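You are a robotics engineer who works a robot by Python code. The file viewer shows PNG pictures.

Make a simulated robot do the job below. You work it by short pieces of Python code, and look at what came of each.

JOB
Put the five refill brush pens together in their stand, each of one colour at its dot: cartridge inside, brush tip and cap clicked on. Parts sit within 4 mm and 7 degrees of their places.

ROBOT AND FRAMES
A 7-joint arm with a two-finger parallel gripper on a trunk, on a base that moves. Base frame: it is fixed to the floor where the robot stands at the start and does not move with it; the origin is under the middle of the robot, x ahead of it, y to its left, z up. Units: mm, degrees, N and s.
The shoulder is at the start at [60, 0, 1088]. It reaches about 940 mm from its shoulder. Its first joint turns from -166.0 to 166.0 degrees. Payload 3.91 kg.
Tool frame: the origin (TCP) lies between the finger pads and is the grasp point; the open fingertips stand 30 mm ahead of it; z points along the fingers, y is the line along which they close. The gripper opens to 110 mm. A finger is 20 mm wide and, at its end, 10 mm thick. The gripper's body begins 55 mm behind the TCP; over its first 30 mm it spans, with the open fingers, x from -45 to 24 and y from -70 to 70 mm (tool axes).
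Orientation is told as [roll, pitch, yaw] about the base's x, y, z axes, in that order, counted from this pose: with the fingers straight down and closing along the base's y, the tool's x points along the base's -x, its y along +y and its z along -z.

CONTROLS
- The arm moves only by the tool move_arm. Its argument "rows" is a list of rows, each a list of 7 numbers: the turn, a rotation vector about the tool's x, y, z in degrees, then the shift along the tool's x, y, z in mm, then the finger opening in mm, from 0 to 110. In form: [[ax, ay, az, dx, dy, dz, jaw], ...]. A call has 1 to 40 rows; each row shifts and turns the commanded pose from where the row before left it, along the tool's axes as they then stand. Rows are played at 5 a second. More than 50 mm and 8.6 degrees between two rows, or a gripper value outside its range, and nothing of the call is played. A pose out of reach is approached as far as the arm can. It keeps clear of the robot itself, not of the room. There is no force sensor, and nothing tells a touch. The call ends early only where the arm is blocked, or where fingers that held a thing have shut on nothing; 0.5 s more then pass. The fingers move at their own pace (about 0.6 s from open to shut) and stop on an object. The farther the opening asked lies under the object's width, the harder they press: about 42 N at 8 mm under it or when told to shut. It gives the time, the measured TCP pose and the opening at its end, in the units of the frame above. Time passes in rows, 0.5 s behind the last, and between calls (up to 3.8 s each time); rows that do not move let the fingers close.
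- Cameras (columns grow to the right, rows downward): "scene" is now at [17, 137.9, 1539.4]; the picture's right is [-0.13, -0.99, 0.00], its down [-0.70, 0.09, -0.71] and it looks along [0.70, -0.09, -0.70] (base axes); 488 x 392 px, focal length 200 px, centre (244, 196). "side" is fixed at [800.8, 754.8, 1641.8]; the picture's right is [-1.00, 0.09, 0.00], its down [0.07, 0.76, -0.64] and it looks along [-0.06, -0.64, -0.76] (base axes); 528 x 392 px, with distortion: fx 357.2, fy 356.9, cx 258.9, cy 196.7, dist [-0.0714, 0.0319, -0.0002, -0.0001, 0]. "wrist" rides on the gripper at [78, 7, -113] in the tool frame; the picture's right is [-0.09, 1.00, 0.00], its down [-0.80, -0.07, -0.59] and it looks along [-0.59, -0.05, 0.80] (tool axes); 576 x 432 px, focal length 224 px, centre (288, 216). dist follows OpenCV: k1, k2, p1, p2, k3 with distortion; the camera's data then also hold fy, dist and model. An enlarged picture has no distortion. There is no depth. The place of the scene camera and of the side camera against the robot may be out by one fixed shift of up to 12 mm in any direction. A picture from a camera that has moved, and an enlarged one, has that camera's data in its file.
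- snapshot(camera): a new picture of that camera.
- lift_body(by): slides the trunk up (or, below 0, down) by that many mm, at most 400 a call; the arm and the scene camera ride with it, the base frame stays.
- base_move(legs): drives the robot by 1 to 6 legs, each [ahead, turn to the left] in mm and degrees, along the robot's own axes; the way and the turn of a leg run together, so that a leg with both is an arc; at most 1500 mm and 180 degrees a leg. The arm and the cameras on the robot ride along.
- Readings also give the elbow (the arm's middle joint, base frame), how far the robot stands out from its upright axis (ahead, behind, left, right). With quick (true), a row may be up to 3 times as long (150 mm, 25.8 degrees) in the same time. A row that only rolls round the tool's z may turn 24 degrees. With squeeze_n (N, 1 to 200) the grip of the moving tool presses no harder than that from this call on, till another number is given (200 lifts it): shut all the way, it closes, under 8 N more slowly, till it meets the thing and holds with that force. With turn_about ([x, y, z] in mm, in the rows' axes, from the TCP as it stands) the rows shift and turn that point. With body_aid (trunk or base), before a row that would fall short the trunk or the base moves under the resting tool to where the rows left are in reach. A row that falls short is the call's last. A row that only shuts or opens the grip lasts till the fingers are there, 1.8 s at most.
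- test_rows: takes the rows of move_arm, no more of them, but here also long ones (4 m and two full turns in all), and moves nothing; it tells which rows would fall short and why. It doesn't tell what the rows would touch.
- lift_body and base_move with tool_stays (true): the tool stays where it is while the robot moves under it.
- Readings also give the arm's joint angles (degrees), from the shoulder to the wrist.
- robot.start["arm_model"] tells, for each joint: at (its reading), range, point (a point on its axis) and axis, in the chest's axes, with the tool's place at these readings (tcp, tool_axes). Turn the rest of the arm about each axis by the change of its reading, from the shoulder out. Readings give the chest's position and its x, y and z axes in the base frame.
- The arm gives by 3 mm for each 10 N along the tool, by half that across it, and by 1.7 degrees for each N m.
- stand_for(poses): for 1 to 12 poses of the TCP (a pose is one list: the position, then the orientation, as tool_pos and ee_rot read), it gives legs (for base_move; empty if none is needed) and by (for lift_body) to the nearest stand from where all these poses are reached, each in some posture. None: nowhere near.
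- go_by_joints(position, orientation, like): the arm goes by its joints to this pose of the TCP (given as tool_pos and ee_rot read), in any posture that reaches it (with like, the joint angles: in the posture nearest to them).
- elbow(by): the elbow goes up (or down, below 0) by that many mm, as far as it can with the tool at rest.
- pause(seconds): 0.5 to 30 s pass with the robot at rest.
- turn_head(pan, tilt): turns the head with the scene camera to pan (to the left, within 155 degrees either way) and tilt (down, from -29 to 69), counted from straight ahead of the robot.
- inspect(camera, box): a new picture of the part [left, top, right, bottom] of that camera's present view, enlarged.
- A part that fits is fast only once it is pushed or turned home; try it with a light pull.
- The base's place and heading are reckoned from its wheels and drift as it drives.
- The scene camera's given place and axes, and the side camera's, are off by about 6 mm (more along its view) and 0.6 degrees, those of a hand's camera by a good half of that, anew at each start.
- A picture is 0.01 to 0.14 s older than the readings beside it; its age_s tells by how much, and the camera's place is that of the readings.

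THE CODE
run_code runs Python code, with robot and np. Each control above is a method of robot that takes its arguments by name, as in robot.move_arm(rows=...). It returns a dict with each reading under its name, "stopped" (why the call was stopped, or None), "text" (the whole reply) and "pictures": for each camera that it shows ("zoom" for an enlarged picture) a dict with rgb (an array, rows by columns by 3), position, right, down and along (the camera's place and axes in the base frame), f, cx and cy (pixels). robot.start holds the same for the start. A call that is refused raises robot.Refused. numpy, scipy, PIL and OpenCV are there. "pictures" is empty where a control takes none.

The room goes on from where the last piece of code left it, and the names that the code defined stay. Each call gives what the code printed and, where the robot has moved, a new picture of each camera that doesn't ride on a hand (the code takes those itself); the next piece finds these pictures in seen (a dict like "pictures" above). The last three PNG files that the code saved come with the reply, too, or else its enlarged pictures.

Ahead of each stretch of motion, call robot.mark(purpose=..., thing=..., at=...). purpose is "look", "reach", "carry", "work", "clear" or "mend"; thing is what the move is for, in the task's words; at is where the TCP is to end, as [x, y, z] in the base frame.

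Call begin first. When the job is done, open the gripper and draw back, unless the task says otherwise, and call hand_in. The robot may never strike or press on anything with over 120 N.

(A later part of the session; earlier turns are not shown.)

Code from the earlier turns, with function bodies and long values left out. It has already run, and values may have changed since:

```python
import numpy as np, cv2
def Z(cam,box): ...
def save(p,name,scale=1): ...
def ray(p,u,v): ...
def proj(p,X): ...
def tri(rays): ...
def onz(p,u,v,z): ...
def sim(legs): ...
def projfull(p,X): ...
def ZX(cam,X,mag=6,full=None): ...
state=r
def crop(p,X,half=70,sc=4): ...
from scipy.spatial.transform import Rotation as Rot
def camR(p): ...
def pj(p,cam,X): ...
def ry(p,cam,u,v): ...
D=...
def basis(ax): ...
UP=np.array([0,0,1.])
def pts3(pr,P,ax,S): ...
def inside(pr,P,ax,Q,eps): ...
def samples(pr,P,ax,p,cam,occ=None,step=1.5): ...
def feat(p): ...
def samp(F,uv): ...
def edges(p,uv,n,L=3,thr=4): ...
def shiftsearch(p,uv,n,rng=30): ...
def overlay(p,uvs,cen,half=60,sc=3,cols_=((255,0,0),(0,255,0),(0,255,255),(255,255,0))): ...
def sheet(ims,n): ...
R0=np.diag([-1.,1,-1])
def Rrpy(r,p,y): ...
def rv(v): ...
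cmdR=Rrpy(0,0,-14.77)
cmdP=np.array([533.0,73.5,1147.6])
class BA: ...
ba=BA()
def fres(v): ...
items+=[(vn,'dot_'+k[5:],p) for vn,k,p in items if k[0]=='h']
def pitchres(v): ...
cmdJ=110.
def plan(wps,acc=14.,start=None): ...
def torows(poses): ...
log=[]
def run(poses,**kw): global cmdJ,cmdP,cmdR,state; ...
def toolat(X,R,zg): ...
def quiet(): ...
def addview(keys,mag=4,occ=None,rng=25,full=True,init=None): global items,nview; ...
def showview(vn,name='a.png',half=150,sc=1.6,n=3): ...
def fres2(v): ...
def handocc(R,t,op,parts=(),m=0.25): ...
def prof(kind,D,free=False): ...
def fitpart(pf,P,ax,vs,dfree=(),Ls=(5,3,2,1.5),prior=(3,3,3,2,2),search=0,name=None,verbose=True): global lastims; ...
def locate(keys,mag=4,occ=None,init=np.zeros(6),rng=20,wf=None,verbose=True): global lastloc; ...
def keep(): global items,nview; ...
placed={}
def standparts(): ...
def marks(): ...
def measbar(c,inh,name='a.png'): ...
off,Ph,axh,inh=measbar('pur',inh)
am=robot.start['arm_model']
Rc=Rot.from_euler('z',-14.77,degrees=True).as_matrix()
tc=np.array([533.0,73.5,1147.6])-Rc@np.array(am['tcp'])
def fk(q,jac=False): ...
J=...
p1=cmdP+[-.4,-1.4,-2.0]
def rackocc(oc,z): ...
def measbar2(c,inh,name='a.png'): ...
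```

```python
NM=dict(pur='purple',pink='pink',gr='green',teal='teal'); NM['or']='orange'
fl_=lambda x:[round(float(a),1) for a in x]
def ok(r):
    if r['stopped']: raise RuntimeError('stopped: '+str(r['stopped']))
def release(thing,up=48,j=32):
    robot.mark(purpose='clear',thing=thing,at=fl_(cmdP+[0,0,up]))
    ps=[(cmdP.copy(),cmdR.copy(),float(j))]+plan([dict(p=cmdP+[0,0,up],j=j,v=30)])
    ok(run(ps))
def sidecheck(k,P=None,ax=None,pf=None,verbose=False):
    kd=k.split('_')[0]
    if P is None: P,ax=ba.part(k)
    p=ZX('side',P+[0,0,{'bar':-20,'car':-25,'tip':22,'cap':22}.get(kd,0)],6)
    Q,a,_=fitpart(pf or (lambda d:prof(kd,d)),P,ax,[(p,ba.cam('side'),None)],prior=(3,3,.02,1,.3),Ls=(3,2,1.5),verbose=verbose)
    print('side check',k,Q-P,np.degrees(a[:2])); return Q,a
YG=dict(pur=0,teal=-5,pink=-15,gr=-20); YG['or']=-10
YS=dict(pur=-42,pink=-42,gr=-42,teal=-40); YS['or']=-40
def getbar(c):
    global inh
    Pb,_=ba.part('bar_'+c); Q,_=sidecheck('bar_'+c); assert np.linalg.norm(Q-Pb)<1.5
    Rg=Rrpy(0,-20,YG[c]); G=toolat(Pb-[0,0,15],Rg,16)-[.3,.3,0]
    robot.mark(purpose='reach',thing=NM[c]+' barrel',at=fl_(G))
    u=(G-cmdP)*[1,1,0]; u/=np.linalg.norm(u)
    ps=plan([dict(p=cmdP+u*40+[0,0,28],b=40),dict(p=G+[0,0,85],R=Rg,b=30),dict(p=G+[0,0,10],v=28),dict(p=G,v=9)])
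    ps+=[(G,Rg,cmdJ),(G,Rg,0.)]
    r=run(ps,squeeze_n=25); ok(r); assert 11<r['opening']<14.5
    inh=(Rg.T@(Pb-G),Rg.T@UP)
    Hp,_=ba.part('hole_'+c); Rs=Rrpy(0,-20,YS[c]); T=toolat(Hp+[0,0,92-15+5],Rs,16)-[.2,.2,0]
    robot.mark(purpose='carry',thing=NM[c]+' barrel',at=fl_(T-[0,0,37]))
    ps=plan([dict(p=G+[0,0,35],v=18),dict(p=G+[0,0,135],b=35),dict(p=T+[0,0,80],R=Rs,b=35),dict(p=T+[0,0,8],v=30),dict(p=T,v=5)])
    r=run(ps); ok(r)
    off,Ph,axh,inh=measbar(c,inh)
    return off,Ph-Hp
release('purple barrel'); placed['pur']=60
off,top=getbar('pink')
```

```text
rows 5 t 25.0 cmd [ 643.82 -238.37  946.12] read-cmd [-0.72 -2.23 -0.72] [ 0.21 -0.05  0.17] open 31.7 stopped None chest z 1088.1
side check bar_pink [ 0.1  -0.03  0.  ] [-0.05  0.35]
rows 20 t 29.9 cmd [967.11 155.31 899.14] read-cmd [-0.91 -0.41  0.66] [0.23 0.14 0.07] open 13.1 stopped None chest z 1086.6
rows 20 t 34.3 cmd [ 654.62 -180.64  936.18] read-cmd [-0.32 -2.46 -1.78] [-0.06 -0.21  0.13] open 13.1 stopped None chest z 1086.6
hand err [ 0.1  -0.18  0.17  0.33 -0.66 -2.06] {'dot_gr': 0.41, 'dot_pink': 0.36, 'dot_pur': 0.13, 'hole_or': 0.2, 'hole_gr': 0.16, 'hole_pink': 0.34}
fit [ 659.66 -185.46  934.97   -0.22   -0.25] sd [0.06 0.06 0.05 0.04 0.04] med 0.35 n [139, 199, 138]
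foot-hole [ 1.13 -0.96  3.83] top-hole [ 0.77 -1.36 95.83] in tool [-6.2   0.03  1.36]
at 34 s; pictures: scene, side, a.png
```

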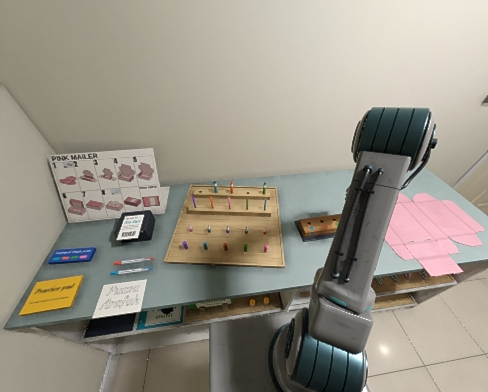

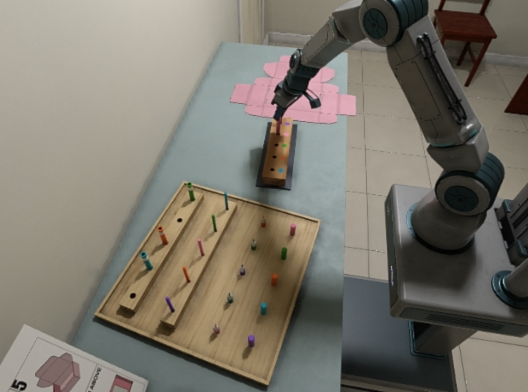

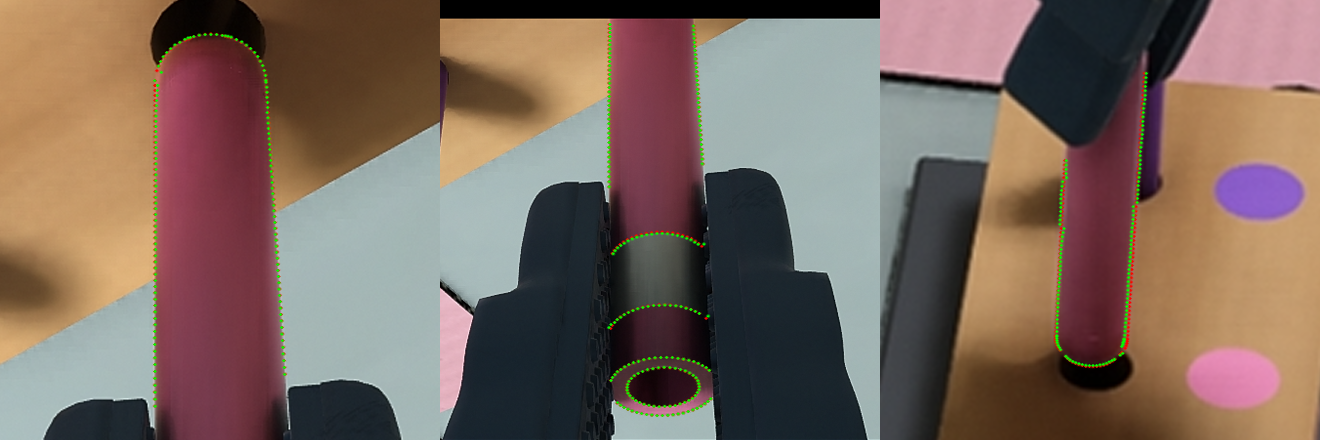

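```python
def putbar(c,off,top):
    assert np.hypot(*off[:2])<4 and 1<off[2]<10
    p0=cmdP.copy(); p1=p0-[off[0],off[1],off[2]-1]; m=(off[:2]+top[:2])/2
    r=run(plan([dict(p=p1,v=2.5),dict(p=p1+[0,0,-5],v=3),dict(p=p0-[m[0],m[1],off[2]+28],v=9),dict(p=p0-[m[0],m[1],off[2]+32.5],v=4)])); ok(r)
    Ph,axh=measbar2(c,inh,'b.png'); h=Ph[2]-ba.v['zhole'][0]
    assert abs(h-60)<1.0
    release(NM[c]+' barrel'); placed[c]=60
keep()
putbar('pink',off,top)
off,top=getbar('gr')
```

```text
rows 8 t 36.3 cmd [ 653.67 -179.48  899.85] read-cmd [ 0.33 -2.82 -0.95] [-0.06 -0.21  0.13] open 13.1 stopped None chest z 1086.6
hand err [ 0.02 -0.15  0.1   0.16 -0.02 -1.13] {'dot_gr': 0.16, 'dot_pink': 0.17, 'dot_pur': 0.1, 'hole_or': 0.15, 'hole_gr': 0.1}
fit [ 658.56 -183.72  899.58   -0.55    0.13] sd [0.09 0.09 0.08 0.11 0.11] med 0.32 n [54, 163, 31]
foot-hole [  0.72  -0.05 -32.  ] top-hole [-0.16  0.15 60.  ] in tool [-6.25  0.02  1.38]
rows 5 t 37.9 cmd [ 653.67 -179.48  947.85] read-cmd [ 1.63 -2.92  1.45] [-0.06 -0.21  0.03] open 32.1 stopped None chest z 1087.3
side check bar_gr [-0.07 -0.03 -0.  ] [-0.03  0.23]
rows 17 t 42.2 cmd [933.98  83.09 899.51] read-cmd [ 1.22  0.41 -0.01] [-0.28 -0.22 -0.17] open 13.4 stopped None chest z 1086.0
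rows 17 t 46.0 cmd [ 666.84 -123.87  936.62] read-cmd [ 1.96 -0.53 -1.02] [0.06 0.21 0.07] open 13.4 stopped None chest z 1087.8
hand err [ 0.08  0.08  0.14  0.8   1.16 -0.64] {'dot_or': 0.16, 'dot_gr': 0.13, 'dot_pink': 0.11, 'dot_pur': 0.08, 'hole_teal': 0.25, 'hole_or': 0.14, 'hole_gr': 0.07}
fit [ 672.14 -126.67  936.48    0.35   -0.26] sd [0.05 0.05 0.05 0.04 0.04] med 0.31 n [140, 192, 138]
foot-hole [0.48 1.08 4.9 ] top-hole [ 1.03  0.66 96.9 ] in tool [-5.8   0.05  1.56]
at 46 s; pictures: scene, side, b.png, a.png
```

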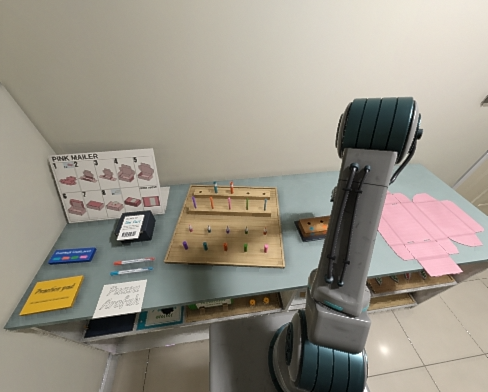

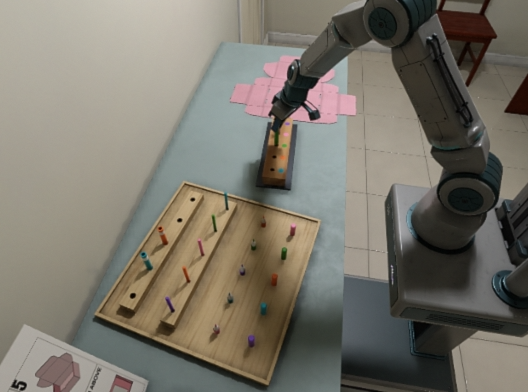

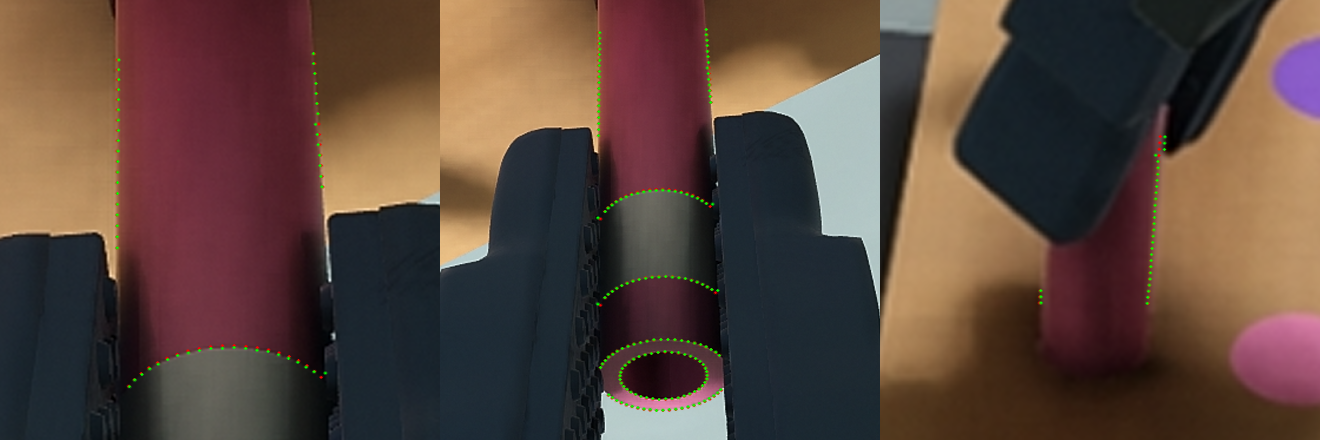

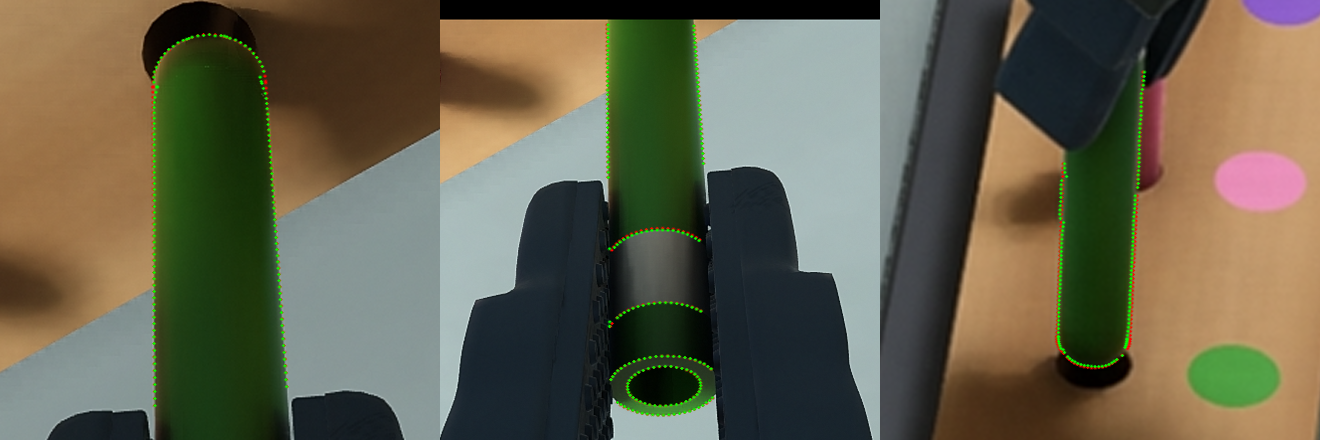

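```python
keep()
putbar('gr',off,top)
off,top=getbar('or')
```

```text
rows 8 t 47.8 cmd [ 666.09 -124.74  899.22] read-cmd [ 1.81 -1.16  0.08] [ 0.   -0.14  0.13] open 13.4 stopped None chest z 1087.8
hand err [ 0.   -0.19  0.12  0.82  0.57  0.25] {'dot_or': 0.14, 'dot_gr': 0.12, 'dot_pink': 0.12, 'dot_pur': 0.08, 'hole_teal': 0.15, 'hole_or': 0.11}
fit [ 671.47 -128.2   899.96   -0.03   -0.1 ] sd [0.09 0.09 0.08 0.11 0.11] med 0.37 n [56, 162, 36]
foot-hole [  0.56  -0.6  -31.74] top-hole [ 0.51 -0.76 60.26] in tool [-5.89  0.05  1.63]
rows 5 t 49.4 cmd [ 666.09 -124.74  947.22] read-cmd [ 1.21 -1.56 -0.42] [-0.13 -0.15  0.1 ] open 32.2 stopped None chest z 1087.8
side check bar_or [-0.05  0.03  0.  ] [-0.06  0.27]
rows 19 t 54.1 cmd [1000.03  227.48  899.63] read-cmd [-0.23 -2.08  2.97] [-0.02 -0.1  -0.1 ] open 12.8 stopped None chest z 1087.4
rows 20 t 58.4 cmd [679.01 -67.55 936.73] read-cmd [-0.01 -2.95  0.27] [ 0.02 -0.27  0.17] open 12.5 stopped None chest z 1088.2
hand err [-0.01 -0.19  0.05 -0.24 -1.47 -0.74] {'dot_teal': 0.15, 'dot_or': 0.11, 'dot_gr': 0.19, 'dot_pink': 0.11, 'dot_pur': 0.09, 'hole_teal': 0.11, 'hole_or': 0.32}
fit [683.91 -73.28 932.09  -0.06  -0.13] sd [0.06 0.06 0.06 0.04 0.04] med 0.33 n [161, 200, 136]
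foot-hole [ 0.61 -2.2   0.39] top-hole [ 0.51 -2.41 92.39] in tool [-4.92  0.02  5.97]
at 58 s; pictures: scene, side, b.png, a.png
```

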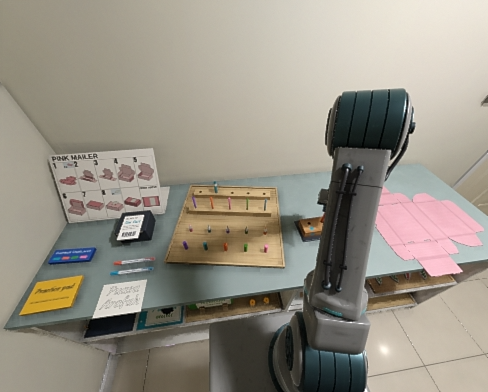

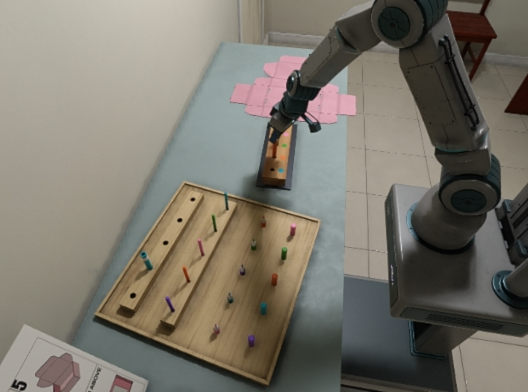

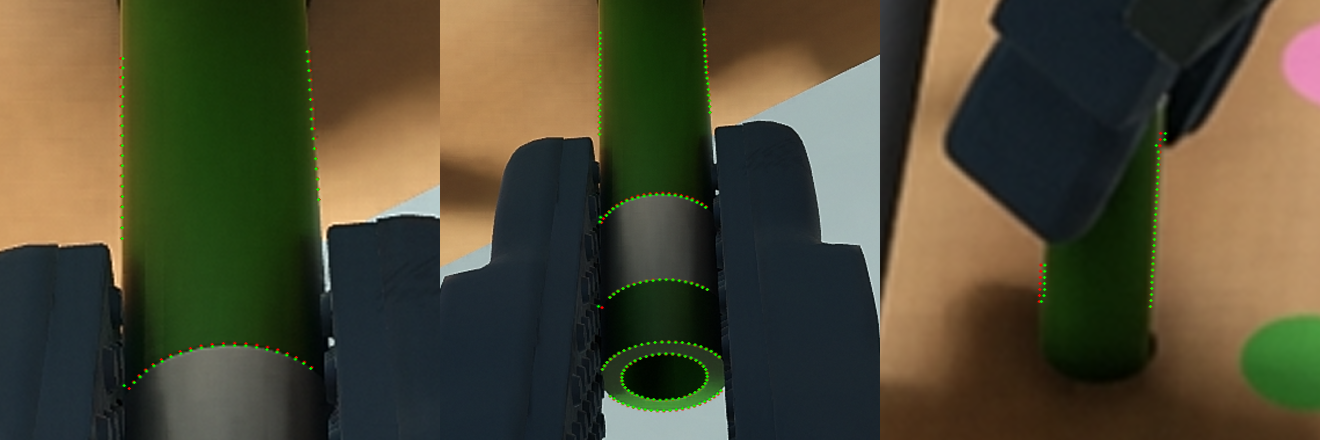

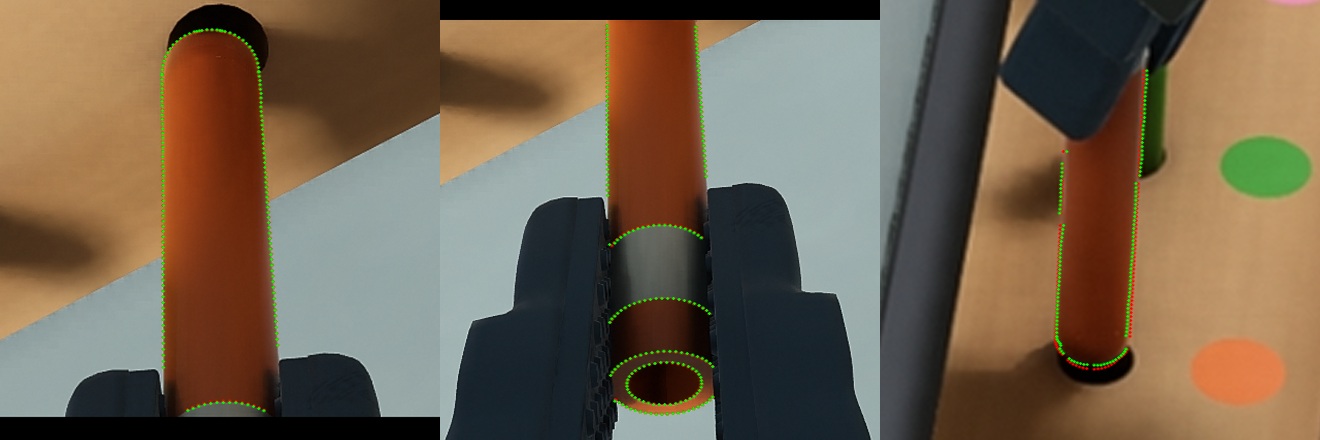

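```python
def putbar(c,off,top):
    assert np.hypot(*off[:2])<4 and 0<off[2]<12
    p0=cmdP.copy(); p1=p0-[off[0],off[1],off[2]-min(1,off[2])]; m=(off[:2]+top[:2])/2
    r=run(plan([dict(p=p1,v=2.5),dict(p=p1+[0,0,-5],v=3),dict(p=p0-[m[0],m[1],off[2]+28],v=9),dict(p=p0-[m[0],m[1],off[2]+32.7],v=4)])); ok(r)
    Ph,axh=measbar2(c,inh,'b.png'); h=Ph[2]-ba.v['zhole'][0]
    assert abs(h-60)<1.0
    release(NM[c]+' barrel'); placed[c]=60
def getbar(c):
    global inh
    Pb,_=ba.part('bar_'+c); Q,_=sidecheck('bar_'+c); assert np.linalg.norm(Q-Pb)<1.5
    Rg=Rrpy(0,-20,YG[c]); G=toolat(Pb-[0,0,15],Rg,16)-[.3,.3,0]
    robot.mark(purpose='reach',thing=NM[c]+' barrel',at=fl_(G))
    u=(G-cmdP)*[1,1,0]; u/=np.linalg.norm(u)
    ps=plan([dict(p=cmdP+u*40+[0,0,28],b=40),dict(p=G+[0,0,85],R=Rg,b=30),dict(p=G+[0,0,10],v=28),dict(p=G,v=9)])
    ps+=[(G,Rg,cmdJ),(G,Rg,0.)]
    r=run(ps,squeeze_n=25); ok(r); assert 11<r['opening']<14.5
    dz=r['tool_pos'][2]-G[2]
    inh=(Rg.T@(Pb-G-[0,0,dz]),Rg.T@UP)
    Hp,_=ba.part('hole_'+c); Rs=Rrpy(0,-20,YS[c]); T=toolat(Hp+[0,0,92-15+6+dz],Rs,16)-[.2,0,0]
    robot.mark(purpose='carry',thing=NM[c]+' barrel',at=fl_(T-[0,0,38]))
    ps=plan([dict(p=G+[0,0,35],v=18),dict(p=G+[0,0,135],b=35),dict(p=T+[0,0,80],R=Rs,b=35),dict(p=T+[0,0,8],v=30),dict(p=T,v=5)])
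    r=run(ps); ok(r)
    off,Ph,axh,inh=measbar(c,inh)
    return off,Ph-Hp
keep()
putbar('or',off,top)
off,top=getbar('teal')
```

```text
rows 7 t 60.1 cmd [678.45 -65.25 903.65] read-cmd [ 1.15 -3.35 11.15] [-0.57 -0.83  0.14] open 12.6 stopped None chest z 1087.2
numpy/_core/fromnumeric.py:3860: RuntimeWarning: Mean of empty slice.
  return _methods._mean(a, axis=axis, dtype=dtype,
numpy/_core/_methods.py:144: RuntimeWarning: invalid value encountered in scalar divide
  ret = ret.dtype.type(ret / rcount)
hand err [-0.04  0.05 -0.03 -2.68 -0.88  0.08] {'dot_teal': 0.75, 'dot_or': 0.67, 'dot_gr': 1.62, 'dot_pink': 0.39, 'dot_pur': nan, 'hole_teal': nan}
fit [684.25 -73.53 897.34   1.34  -0.78] sd [0.3  0.31 0.34 0.42 0.42] med 0.36 n [37, 59, 32]
foot-hole [ -1.3   -1.58 -34.45] top-hole [ 0.85 -2.82 57.55] in tool [-8.39 -0.19  9.85]
Traceback (most recent call last):
  File "code26", line 27, in <module>
    putbar('or',off,top)
    ~~~~~~^^^^^^^^^^^^^^
  File "code26", line 7, in putbar
    assert abs(h-60)<1.0
           ^^^^^^^^^^^^^
AssertionError
at 60 s; pictures: scene, side, b.png
```

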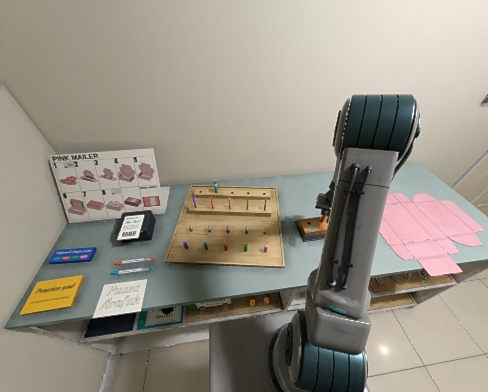

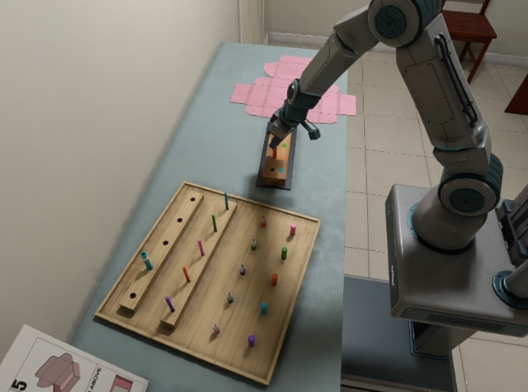

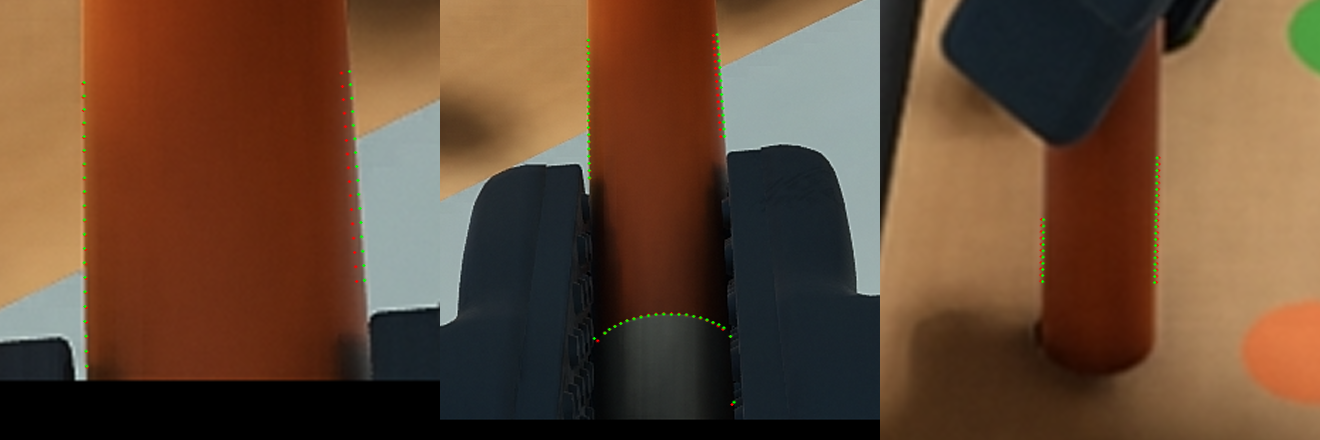

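```python
def readerr():
    return np.r_[Rot.from_matrix(Rrpy(*state['ee_rot'])@cmdR.T).as_rotvec(degrees=True),np.array(state['tool_pos'])-cmdP+[-.2,1.9,-.2]]
wf=robot.snapshot(camera='wrist')['pictures']['wrist']; Hp,_=ba.part('hole_or')
a=ZX('wrist',Hp+[0,0,40],2,wf); save(a,'a.png',2)
b=ZX('side',Hp+[0,0,30],6); save(b,'b.png',2)
Rt,tt,cam,wf=locate([k for k in marks() if k!='hole_or'],init=readerr())
d=ba.dims(); oc=rackocc(handocc(Rt,tt,13.5,standparts()),Hp[2]+3)
Pn=Hp+[0,-1.5,91.5]
vs=[(ZX('wrist',Pn-[0,0,65],4,wf),cam,oc),(ZX('wrist',Pn-[0,0,20],4,wf),cam,oc),(b,ba.cam('side'),oc)]
Ph,axh,_=fitpart(lambda d:prof('bar',d,True),Pn,UP,vs,search=4,name='c.png')
print('foot-hole',Ph-axh*d['bL']-Hp,'top-hole',Ph-Hp,'in tool',Rt.T@(Ph-tt),Rt.T@axh)
```

```text
hand err [-0.42 -0.41  0.07  1.05 -1.94 10.94] {'dot_teal': 0.19, 'dot_or': 0.15, 'dot_gr': 0.22, 'dot_pink': 0.1, 'dot_pur': 0.16, 'hole_teal': 0.44}
fit [685.62 -72.43 928.61   1.53  -1.56] sd [0.19 0.2  0.17 0.17 0.18] med 0.42 n [72, 61, 63]
foot-hole [-0.25  0.78 -3.17] top-hole [ 2.21 -1.73 88.83] in tool [-12.47  -0.11 -10.31] [-0.39 -0.   -0.92]
at 60 s; pictures: a.png, b.png, c.png
```

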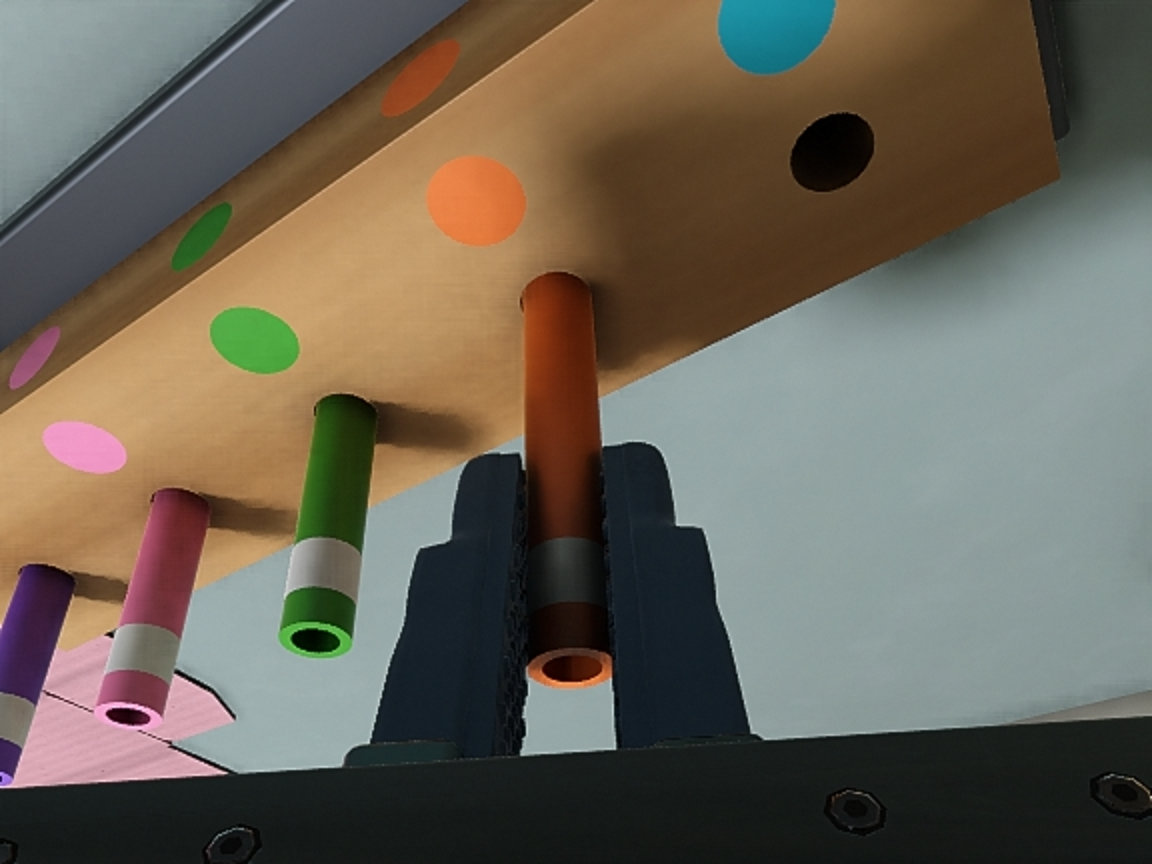

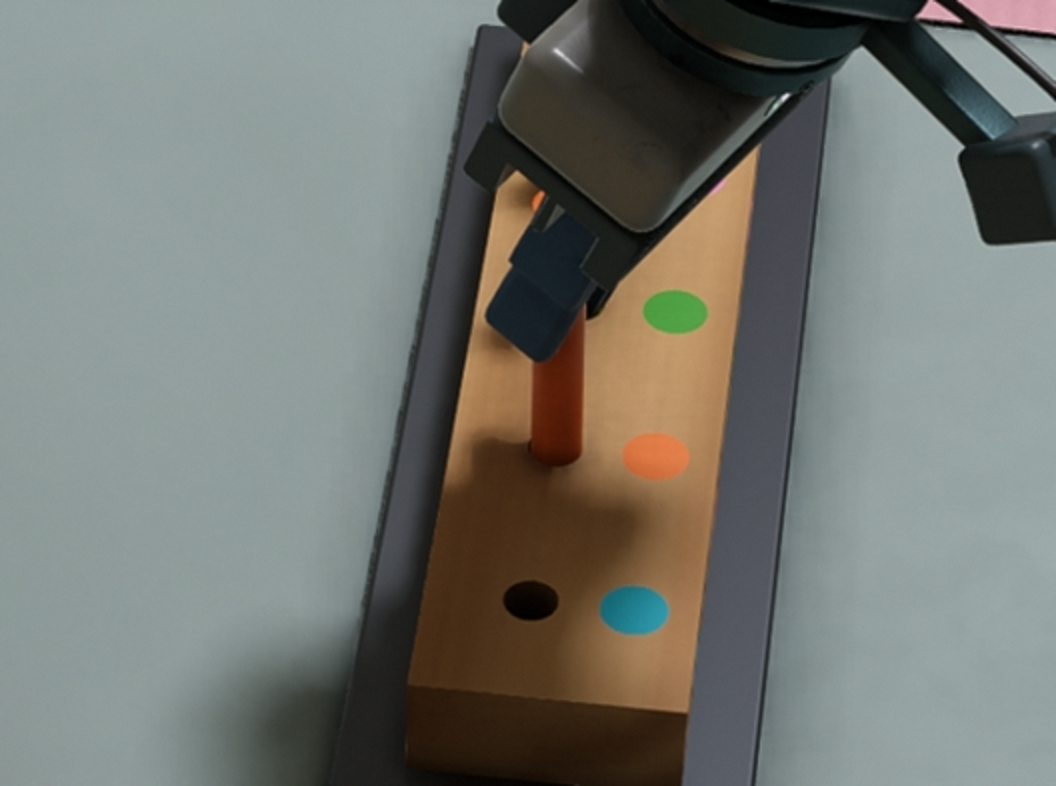

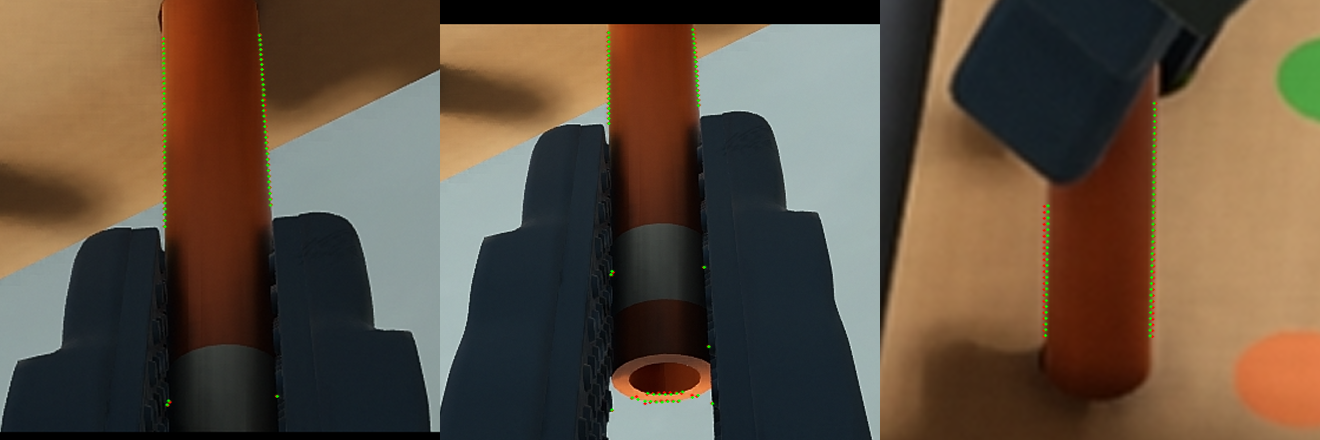

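```python
for dz in (90.5,92):
    Pn=Hp+[1.8,-1.3,dz]; an=np.r_[np.radians([1.5,-1.5]),1]
    Ph,axh,_=fitpart(lambda d:prof('bar',d,True),Pn,an,[(p,c,handocc(Rt,tt,13.5)) for p,c,o in vs],search=0,Ls=(7,5,3,2,1.5),name='c.png')
    print('foot-hole',Ph-axh*d['bL']-Hp,'top-hole',Ph-Hp,'in tool',Rt.T@(Ph-tt),Rt.T@axh)
a=ZX('wrist',Hp,12,wf); save(a,'a.png',1.5)
b=ZX('side',Hp,14); save(b,'b.png',1.5)
```

```text
fit [684.75 -71.21 928.78   0.81  -0.52] sd [0.1  0.11 0.08 0.07 0.07] med 0.57 n [117, 64, 96]
foot-hole [ 0.04  0.32 -3.01] top-hole [ 1.34 -0.51 88.99] in tool [-11.18   0.26 -10.97] [-0.37  0.   -0.93]
fit [687.43 -73.84 930.01   2.97  -2.64] sd [0.11 0.1  0.08 0.07 0.06] med 0.44 n [110, 64, 91]
foot-hole [-0.74  1.09 -1.77] top-hole [ 4.03 -3.14 90.23] in tool [-15.12  -0.03 -10.81] [-0.42 -0.   -0.91]
at 60 s; pictures: c.png, a.png, b.png
```

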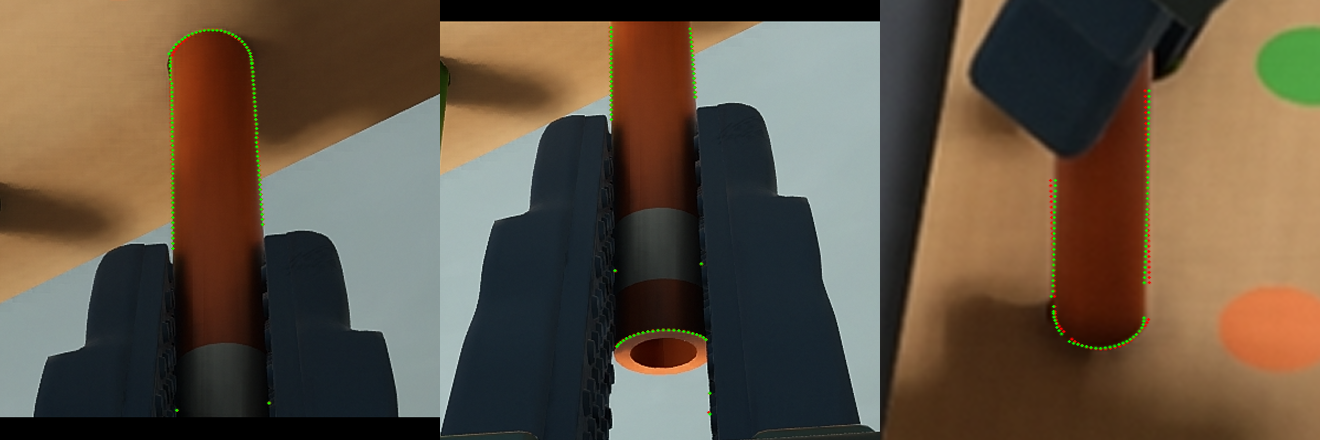

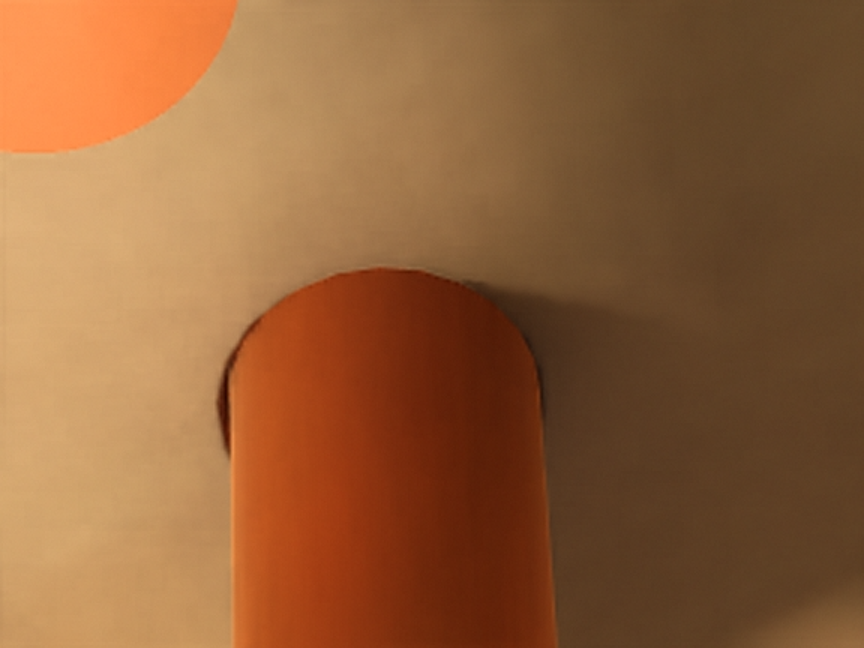

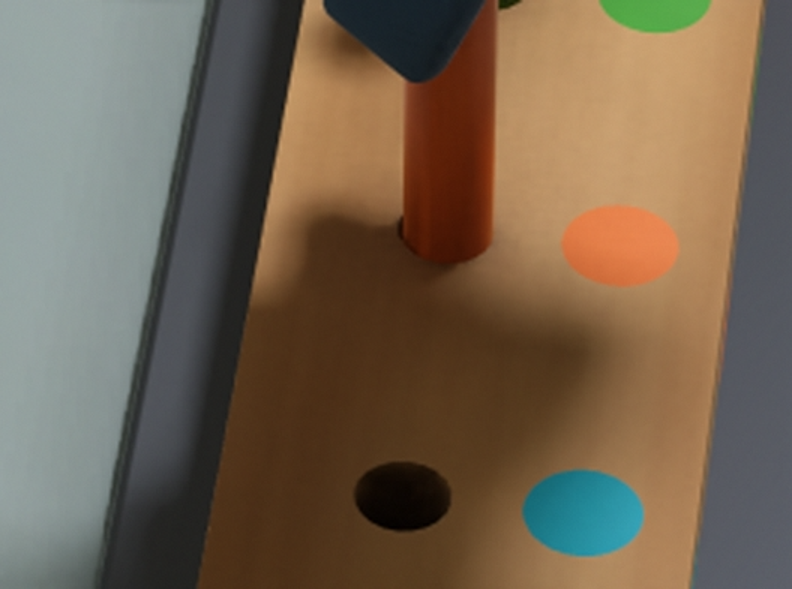

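```python
def score(pr,P,ax,vs,L=2.):
    s=0
    for p,cam,occ in vs:
        S_,uv,n=samples(pr,P,ax,p,cam,occ,step=1.5)
        if len(uv)<4: continue
        scl=p['f']/((P-cam[1])@cam[0][:,2]); e,ok_,g=edges(p,uv,n,L*max(1,scl/3),3)
        s+=(ok_*np.minimum(g,15)/15*np.exp(-(np.linalg.norm(e-uv,axis=1)/(.6*max(1,scl/3)))**2/2)).sum()
    return s
vs=[(p,c,rackocc(handocc(Rt,tt,13.5),Hp[2]+3)) for p,c,o in vs]
res_=[]
for dz in np.arange(78,96,1.5):
    Pn=Hp+[1.8,-1.3,dz]; an=np.r_[np.radians([1.5,-1.5]),1]
    Ph,axh,_=fitpart(lambda d:prof('bar',d,True),Pn,an,vs,verbose=False)
    s=score(prof('bar',d,True),Ph,axh,vs); res_.append((s,Ph,axh)); print(dz,round(s),Ph-Hp,np.degrees(axh[:2]))
s,Ph,axh=max(res_,key=lambda x:x[0])
Ph,axh,_=fitpart(lambda d:prof('bar',d,True),Ph,axh,vs,name='c.png')
print('foot-hole',Ph-axh*d['bL']-Hp,'top-hole',Ph-Hp,'in tool',Rt.T@(Ph-tt),Rt.T@axh)
```

```text
78.0 103 [ 1.82 -1.29 77.42] [ 1.43 -1.42]
79.5 103 [ 1.93 -1.34 78.17] [ 1.52 -1.45]
81.0 112 [ 1.94 -1.35 82.26] [ 1.42 -1.35]
82.5 173 [ 2.34 -1.54 83.38] [ 1.76 -1.49]
84.0 173 [ 2.34 -1.54 83.38] [ 1.76 -1.49]
85.5 173 [ 2.34 -1.53 83.38] [ 1.76 -1.48]
87.0 100 [ 2.19 -1.6  87.32] [ 1.54 -1.48]
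88.5 103 [ 2.21 -1.67 87.76] [ 1.55 -1.53]
90.0 105 [ 2.21 -1.64 88.52] [ 1.53 -1.49]
91.5 116 [ 2.33 -1.52 91.69] [ 1.56 -1.32]
93.0 116 [ 2.32 -1.51 91.7 ] [ 1.55 -1.32]
94.5 103 [ 2.33 -1.69 92.96] [ 1.53 -1.43]
fit [685.75 -72.24 923.16   1.76  -1.49] sd [0.09 0.09 0.07 0.09 0.09] med 0.38 n [92, 164, 64]
foot-hole [-0.49  0.85 -8.62] top-hole [ 2.34 -1.54 83.38] in tool [-10.53   0.12  -5.21] [-0.39 -0.   -0.92]
at 60 s; pictures: c.png
```

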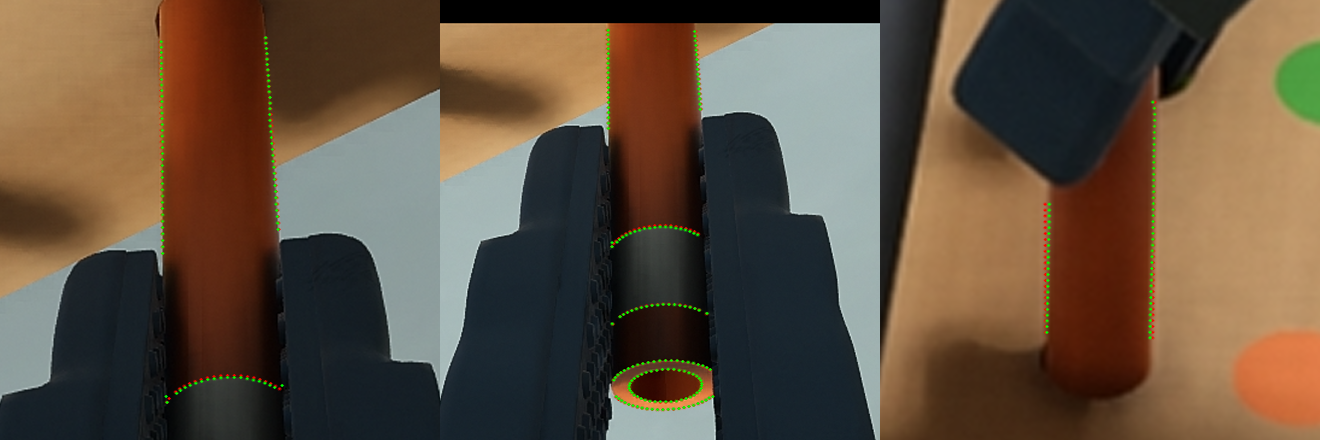

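```python
inh=(Rt.T@(Ph-tt),Rt.T@axh/np.linalg.norm(axh))
def upright(R,a,to=UP):
    w=R@a; w=w/np.linalg.norm(w); return Rot.from_rotvec(np.cross(w,to/np.linalg.norm(to))).as_matrix()@R
Rn=upright(cmdR,inh[1]); Tn=Hp+[0,0,86.5]-Rn@inh[0]
print(Tn-cmdP)
robot.mark(purpose='mend',thing='orange barrel',at=fl_(Tn-[0,0,26.5]))
r=run(plan([dict(p=cmdP+[0,0,9],v=6),dict(p=Tn,R=Rn,v=6)]))
def measbar2(c,inh,name='a.png'):
    d=ba.dims(); e=readerr(); Pn=cmdP+e[3:]+cmdR@inh[0]; an=cmdR@inh[1]
    Rt,tt,cam,wf=locate([k for k in marks() if k!='hole_'+c],init=e,occ=handocc(cmdR,cmdP+e[3:],13,[(prof('bar',d,True),Pn+o,an) for o in([1,1,-1],[-1,-1,-1])]+standparts()))
    Hp,_=ba.part('hole_'+c); Pn=tt+Rt@inh[0]; an=Rt@inh[1]; oc=rackocc(handocc(Rt,tt,13.5,standparts()),Hp[2]+5)
    vs=[(ZX('wrist',Pn-[0,0,55],5,wf),cam,oc),(ZX('wrist',Pn-[0,0,20],5,wf),cam,oc),(ZX('side',Pn-[0,0,55],6),ba.cam('side'),oc)]
    Ph,axh,_=fitpart(lambda d:prof('bar',d,True),Pn,an,vs,search=0,name=name)
    print('foot-hole',Ph-axh*d['bL']-Hp,'top-hole',Ph-Hp,'in tool',Rt.T@(Ph-tt))
    return Ph,axh
Ph,axh=measbar2('or',inh)
```

```text
[-1.01 -0.62 13.74]
rows 5 t 61.5 cmd [677.44 -65.87 917.39] read-cmd [ 0.76 -2.83  0.51] [0.1  0.16 0.06] open 12.5 stopped None chest z 1086.5
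hand err [ 0.05 -0.01 -0.07  0.41 -0.53 -0.39] {'dot_teal': 0.09, 'dot_or': 0.1, 'dot_gr': 0.12, 'dot_pink': 0.15, 'dot_pur': 0.09, 'hole_teal': 0.14}
fit [683.91 -71.5  925.8    0.07  -0.1 ] sd [0.1  0.1  0.07 0.09 0.09] med 0.23 n [89, 165, 58]
foot-hole [ 0.39 -0.64 -5.99] top-hole [ 0.5  -0.8  86.01] in tool [-10.72  -0.    -5.04]
at 62 s; pictures: scene, side, a.png
```

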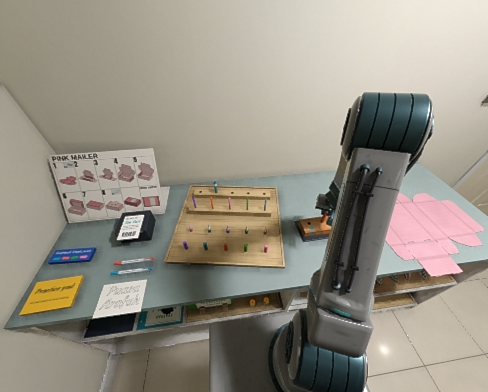

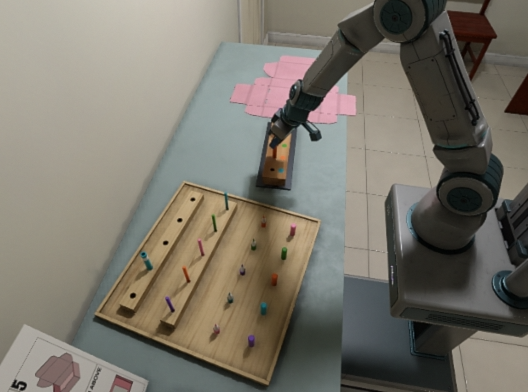

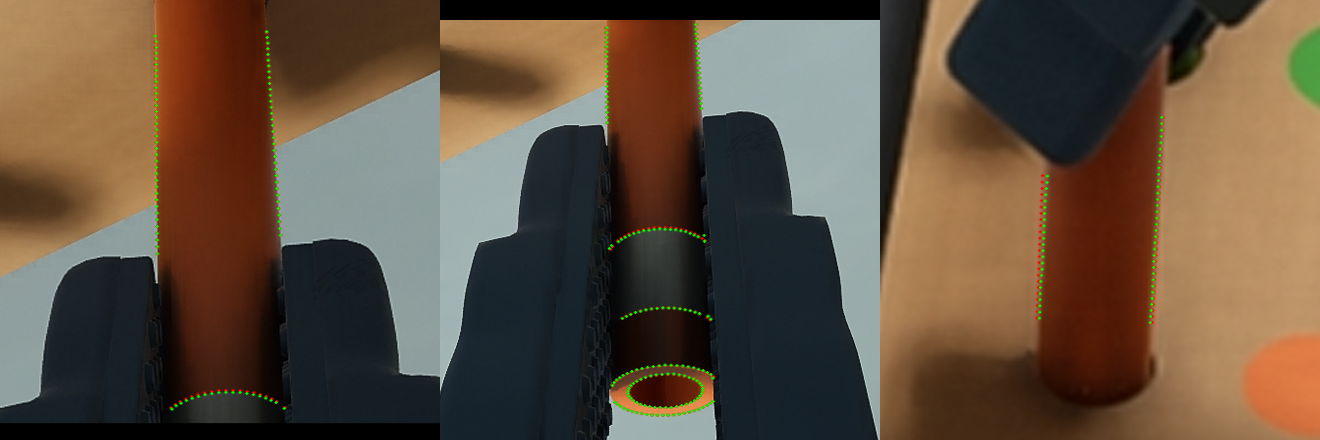

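```python
p1=cmdP+[-.3,.45,-1]
r=run(plan([dict(p=p1,v=1.5),dict(p=p1+[0,0,-7],v=3)]))
Ph,axh=measbar2('or',inh); h=Ph[2]-Hp[2]
if h<79.5:
    o=Ph-Hp
    r=run(plan([dict(p=cmdP-[o[0]*.5,o[1]*.5,h-59.5],v=6)]))
    Ph,axh=measbar2('or',inh)
```

```text
rows 4 t 62.5 cmd [677.14 -65.42 909.39] read-cmd [ 0.66 -2.08  5.31] [-0.23  0.05 -0.02] open 12.5 stopped None chest z 1087.6
hand err [-0.17 -0.04 -0.04 -0.04  0.17  5.24] {'dot_teal': 0.1, 'dot_or': 0.07, 'dot_gr': 0.15, 'dot_pink': 0.13, 'dot_pur': 0.09, 'hole_teal': 0.17}
fit [683.21 -70.36 923.42  -0.     0.15] sd [0.1  0.1  0.07 0.09 0.09] med 0.22 n [85, 170, 51]
foot-hole [-0.19  0.1  -8.36] top-hole [-0.19  0.34 83.64] in tool [-10.77  -0.01  -4.98]
at 63 s; pictures: scene, side, a.png
```

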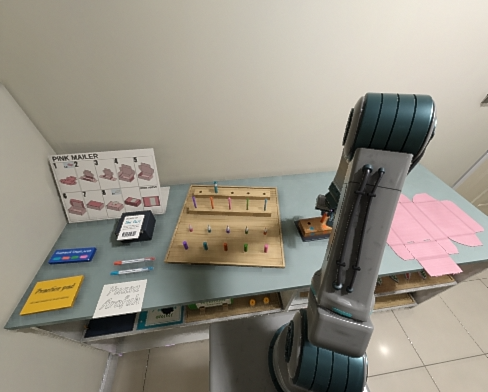

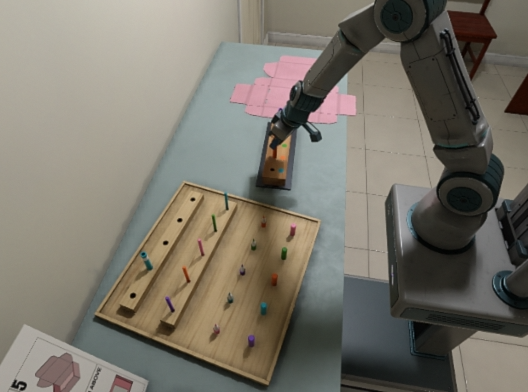

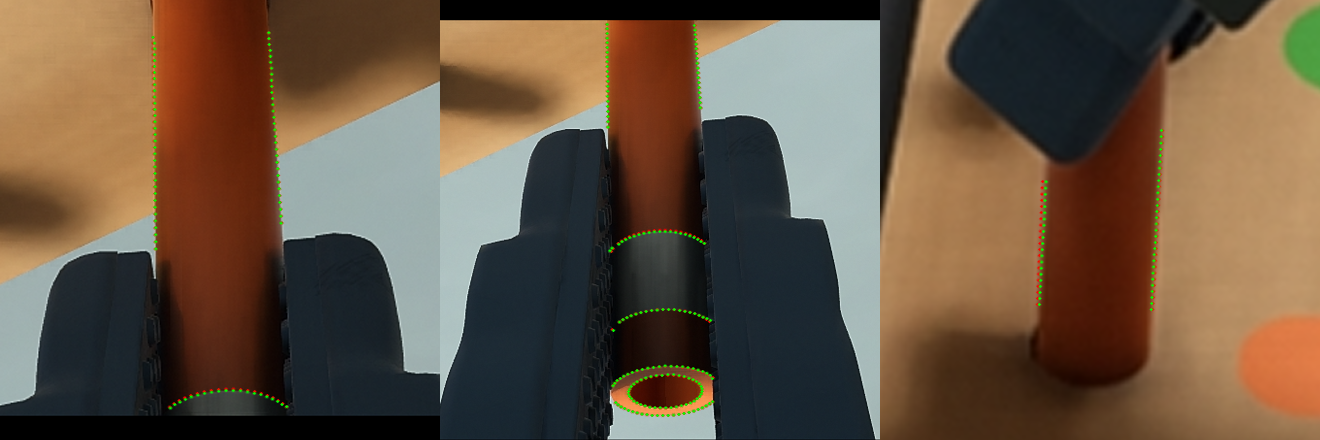

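```python
ims=[]
for it in items:
    vn_,k,p=it[:3]
    if k in('hole_or','hole_gr','hole_teal') and vn_[0]=='w':
        P,_=ba.part(k); c=ba.cam(vn_); scl=p['f']/((P-c[1])@c[0][:,2]); half=12*scl
        im=overlay(p,[],pj(p,c,P),half,150/half); im=(255*(im/255.)**.45).astype(np.uint8)
        cv2.putText(im,vn_+k,(5,15),0,.5,(0,0,255),1); ims.append(im)
save(sheet(ims,4),'a.png')
wf=robot.snapshot(camera='wrist')['pictures']['wrist']
Rt,tt,cam,wf=locate([k for k in marks() if k!='hole_or'],init=readerr())
ims=[]
for c in ['or','gr','pink','pur']:
    H_,_=ba.part('hole_'+c); p=ZX('wrist',H_,6,wf)
    th=np.linspace(0,2*np.pi,40); ring=H_+7.25*np.stack([np.cos(th),np.sin(th),0*th],1)
    ims.append(overlay(p,[pj(p,cam,ring)],pj(p,cam,H_),100,2.5))
    if c!='or':
        p=ZX('wrist',H_+[0,0,40],4,wf)
        Q,a_,_=fitpart(lambda d:prof('bar',d),H_+[0,0,60],UP,[(p,cam,None)],prior=(2,2,.1,1,1)); print(c,Q-H_)
save(sheet(ims,2),'b.png')
```

```text
hand err [-0.17 -0.04 -0.04 -0.04  0.17  5.24] {'dot_teal': 0.1, 'dot_or': 0.07, 'dot_gr': 0.15, 'dot_pink': 0.14, 'dot_pur': 0.1, 'hole_teal': 0.17}
fit [ 671.33 -127.66  899.53   -0.26    0.36] sd [0.07 0.12 0.08 0.09 0.15] med 0.36 n [262]
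gr [ 0.36 -0.39 59.74]
fit [ 658.93 -183.73  899.54   -0.1     0.4 ] sd [0.06 0.17 0.08 0.07 0.17] med 0.33 n [262]
pink [ 0.35  0.08 59.75]
fit [ 646.65 -240.74  899.45   -0.07    0.3 ] sd [0.05 0.22 0.08 0.05 0.17] med 0.41 n [261]
pur [ 0.43 -0.45 59.66]
at 63 s; pictures: a.png, b.png
```

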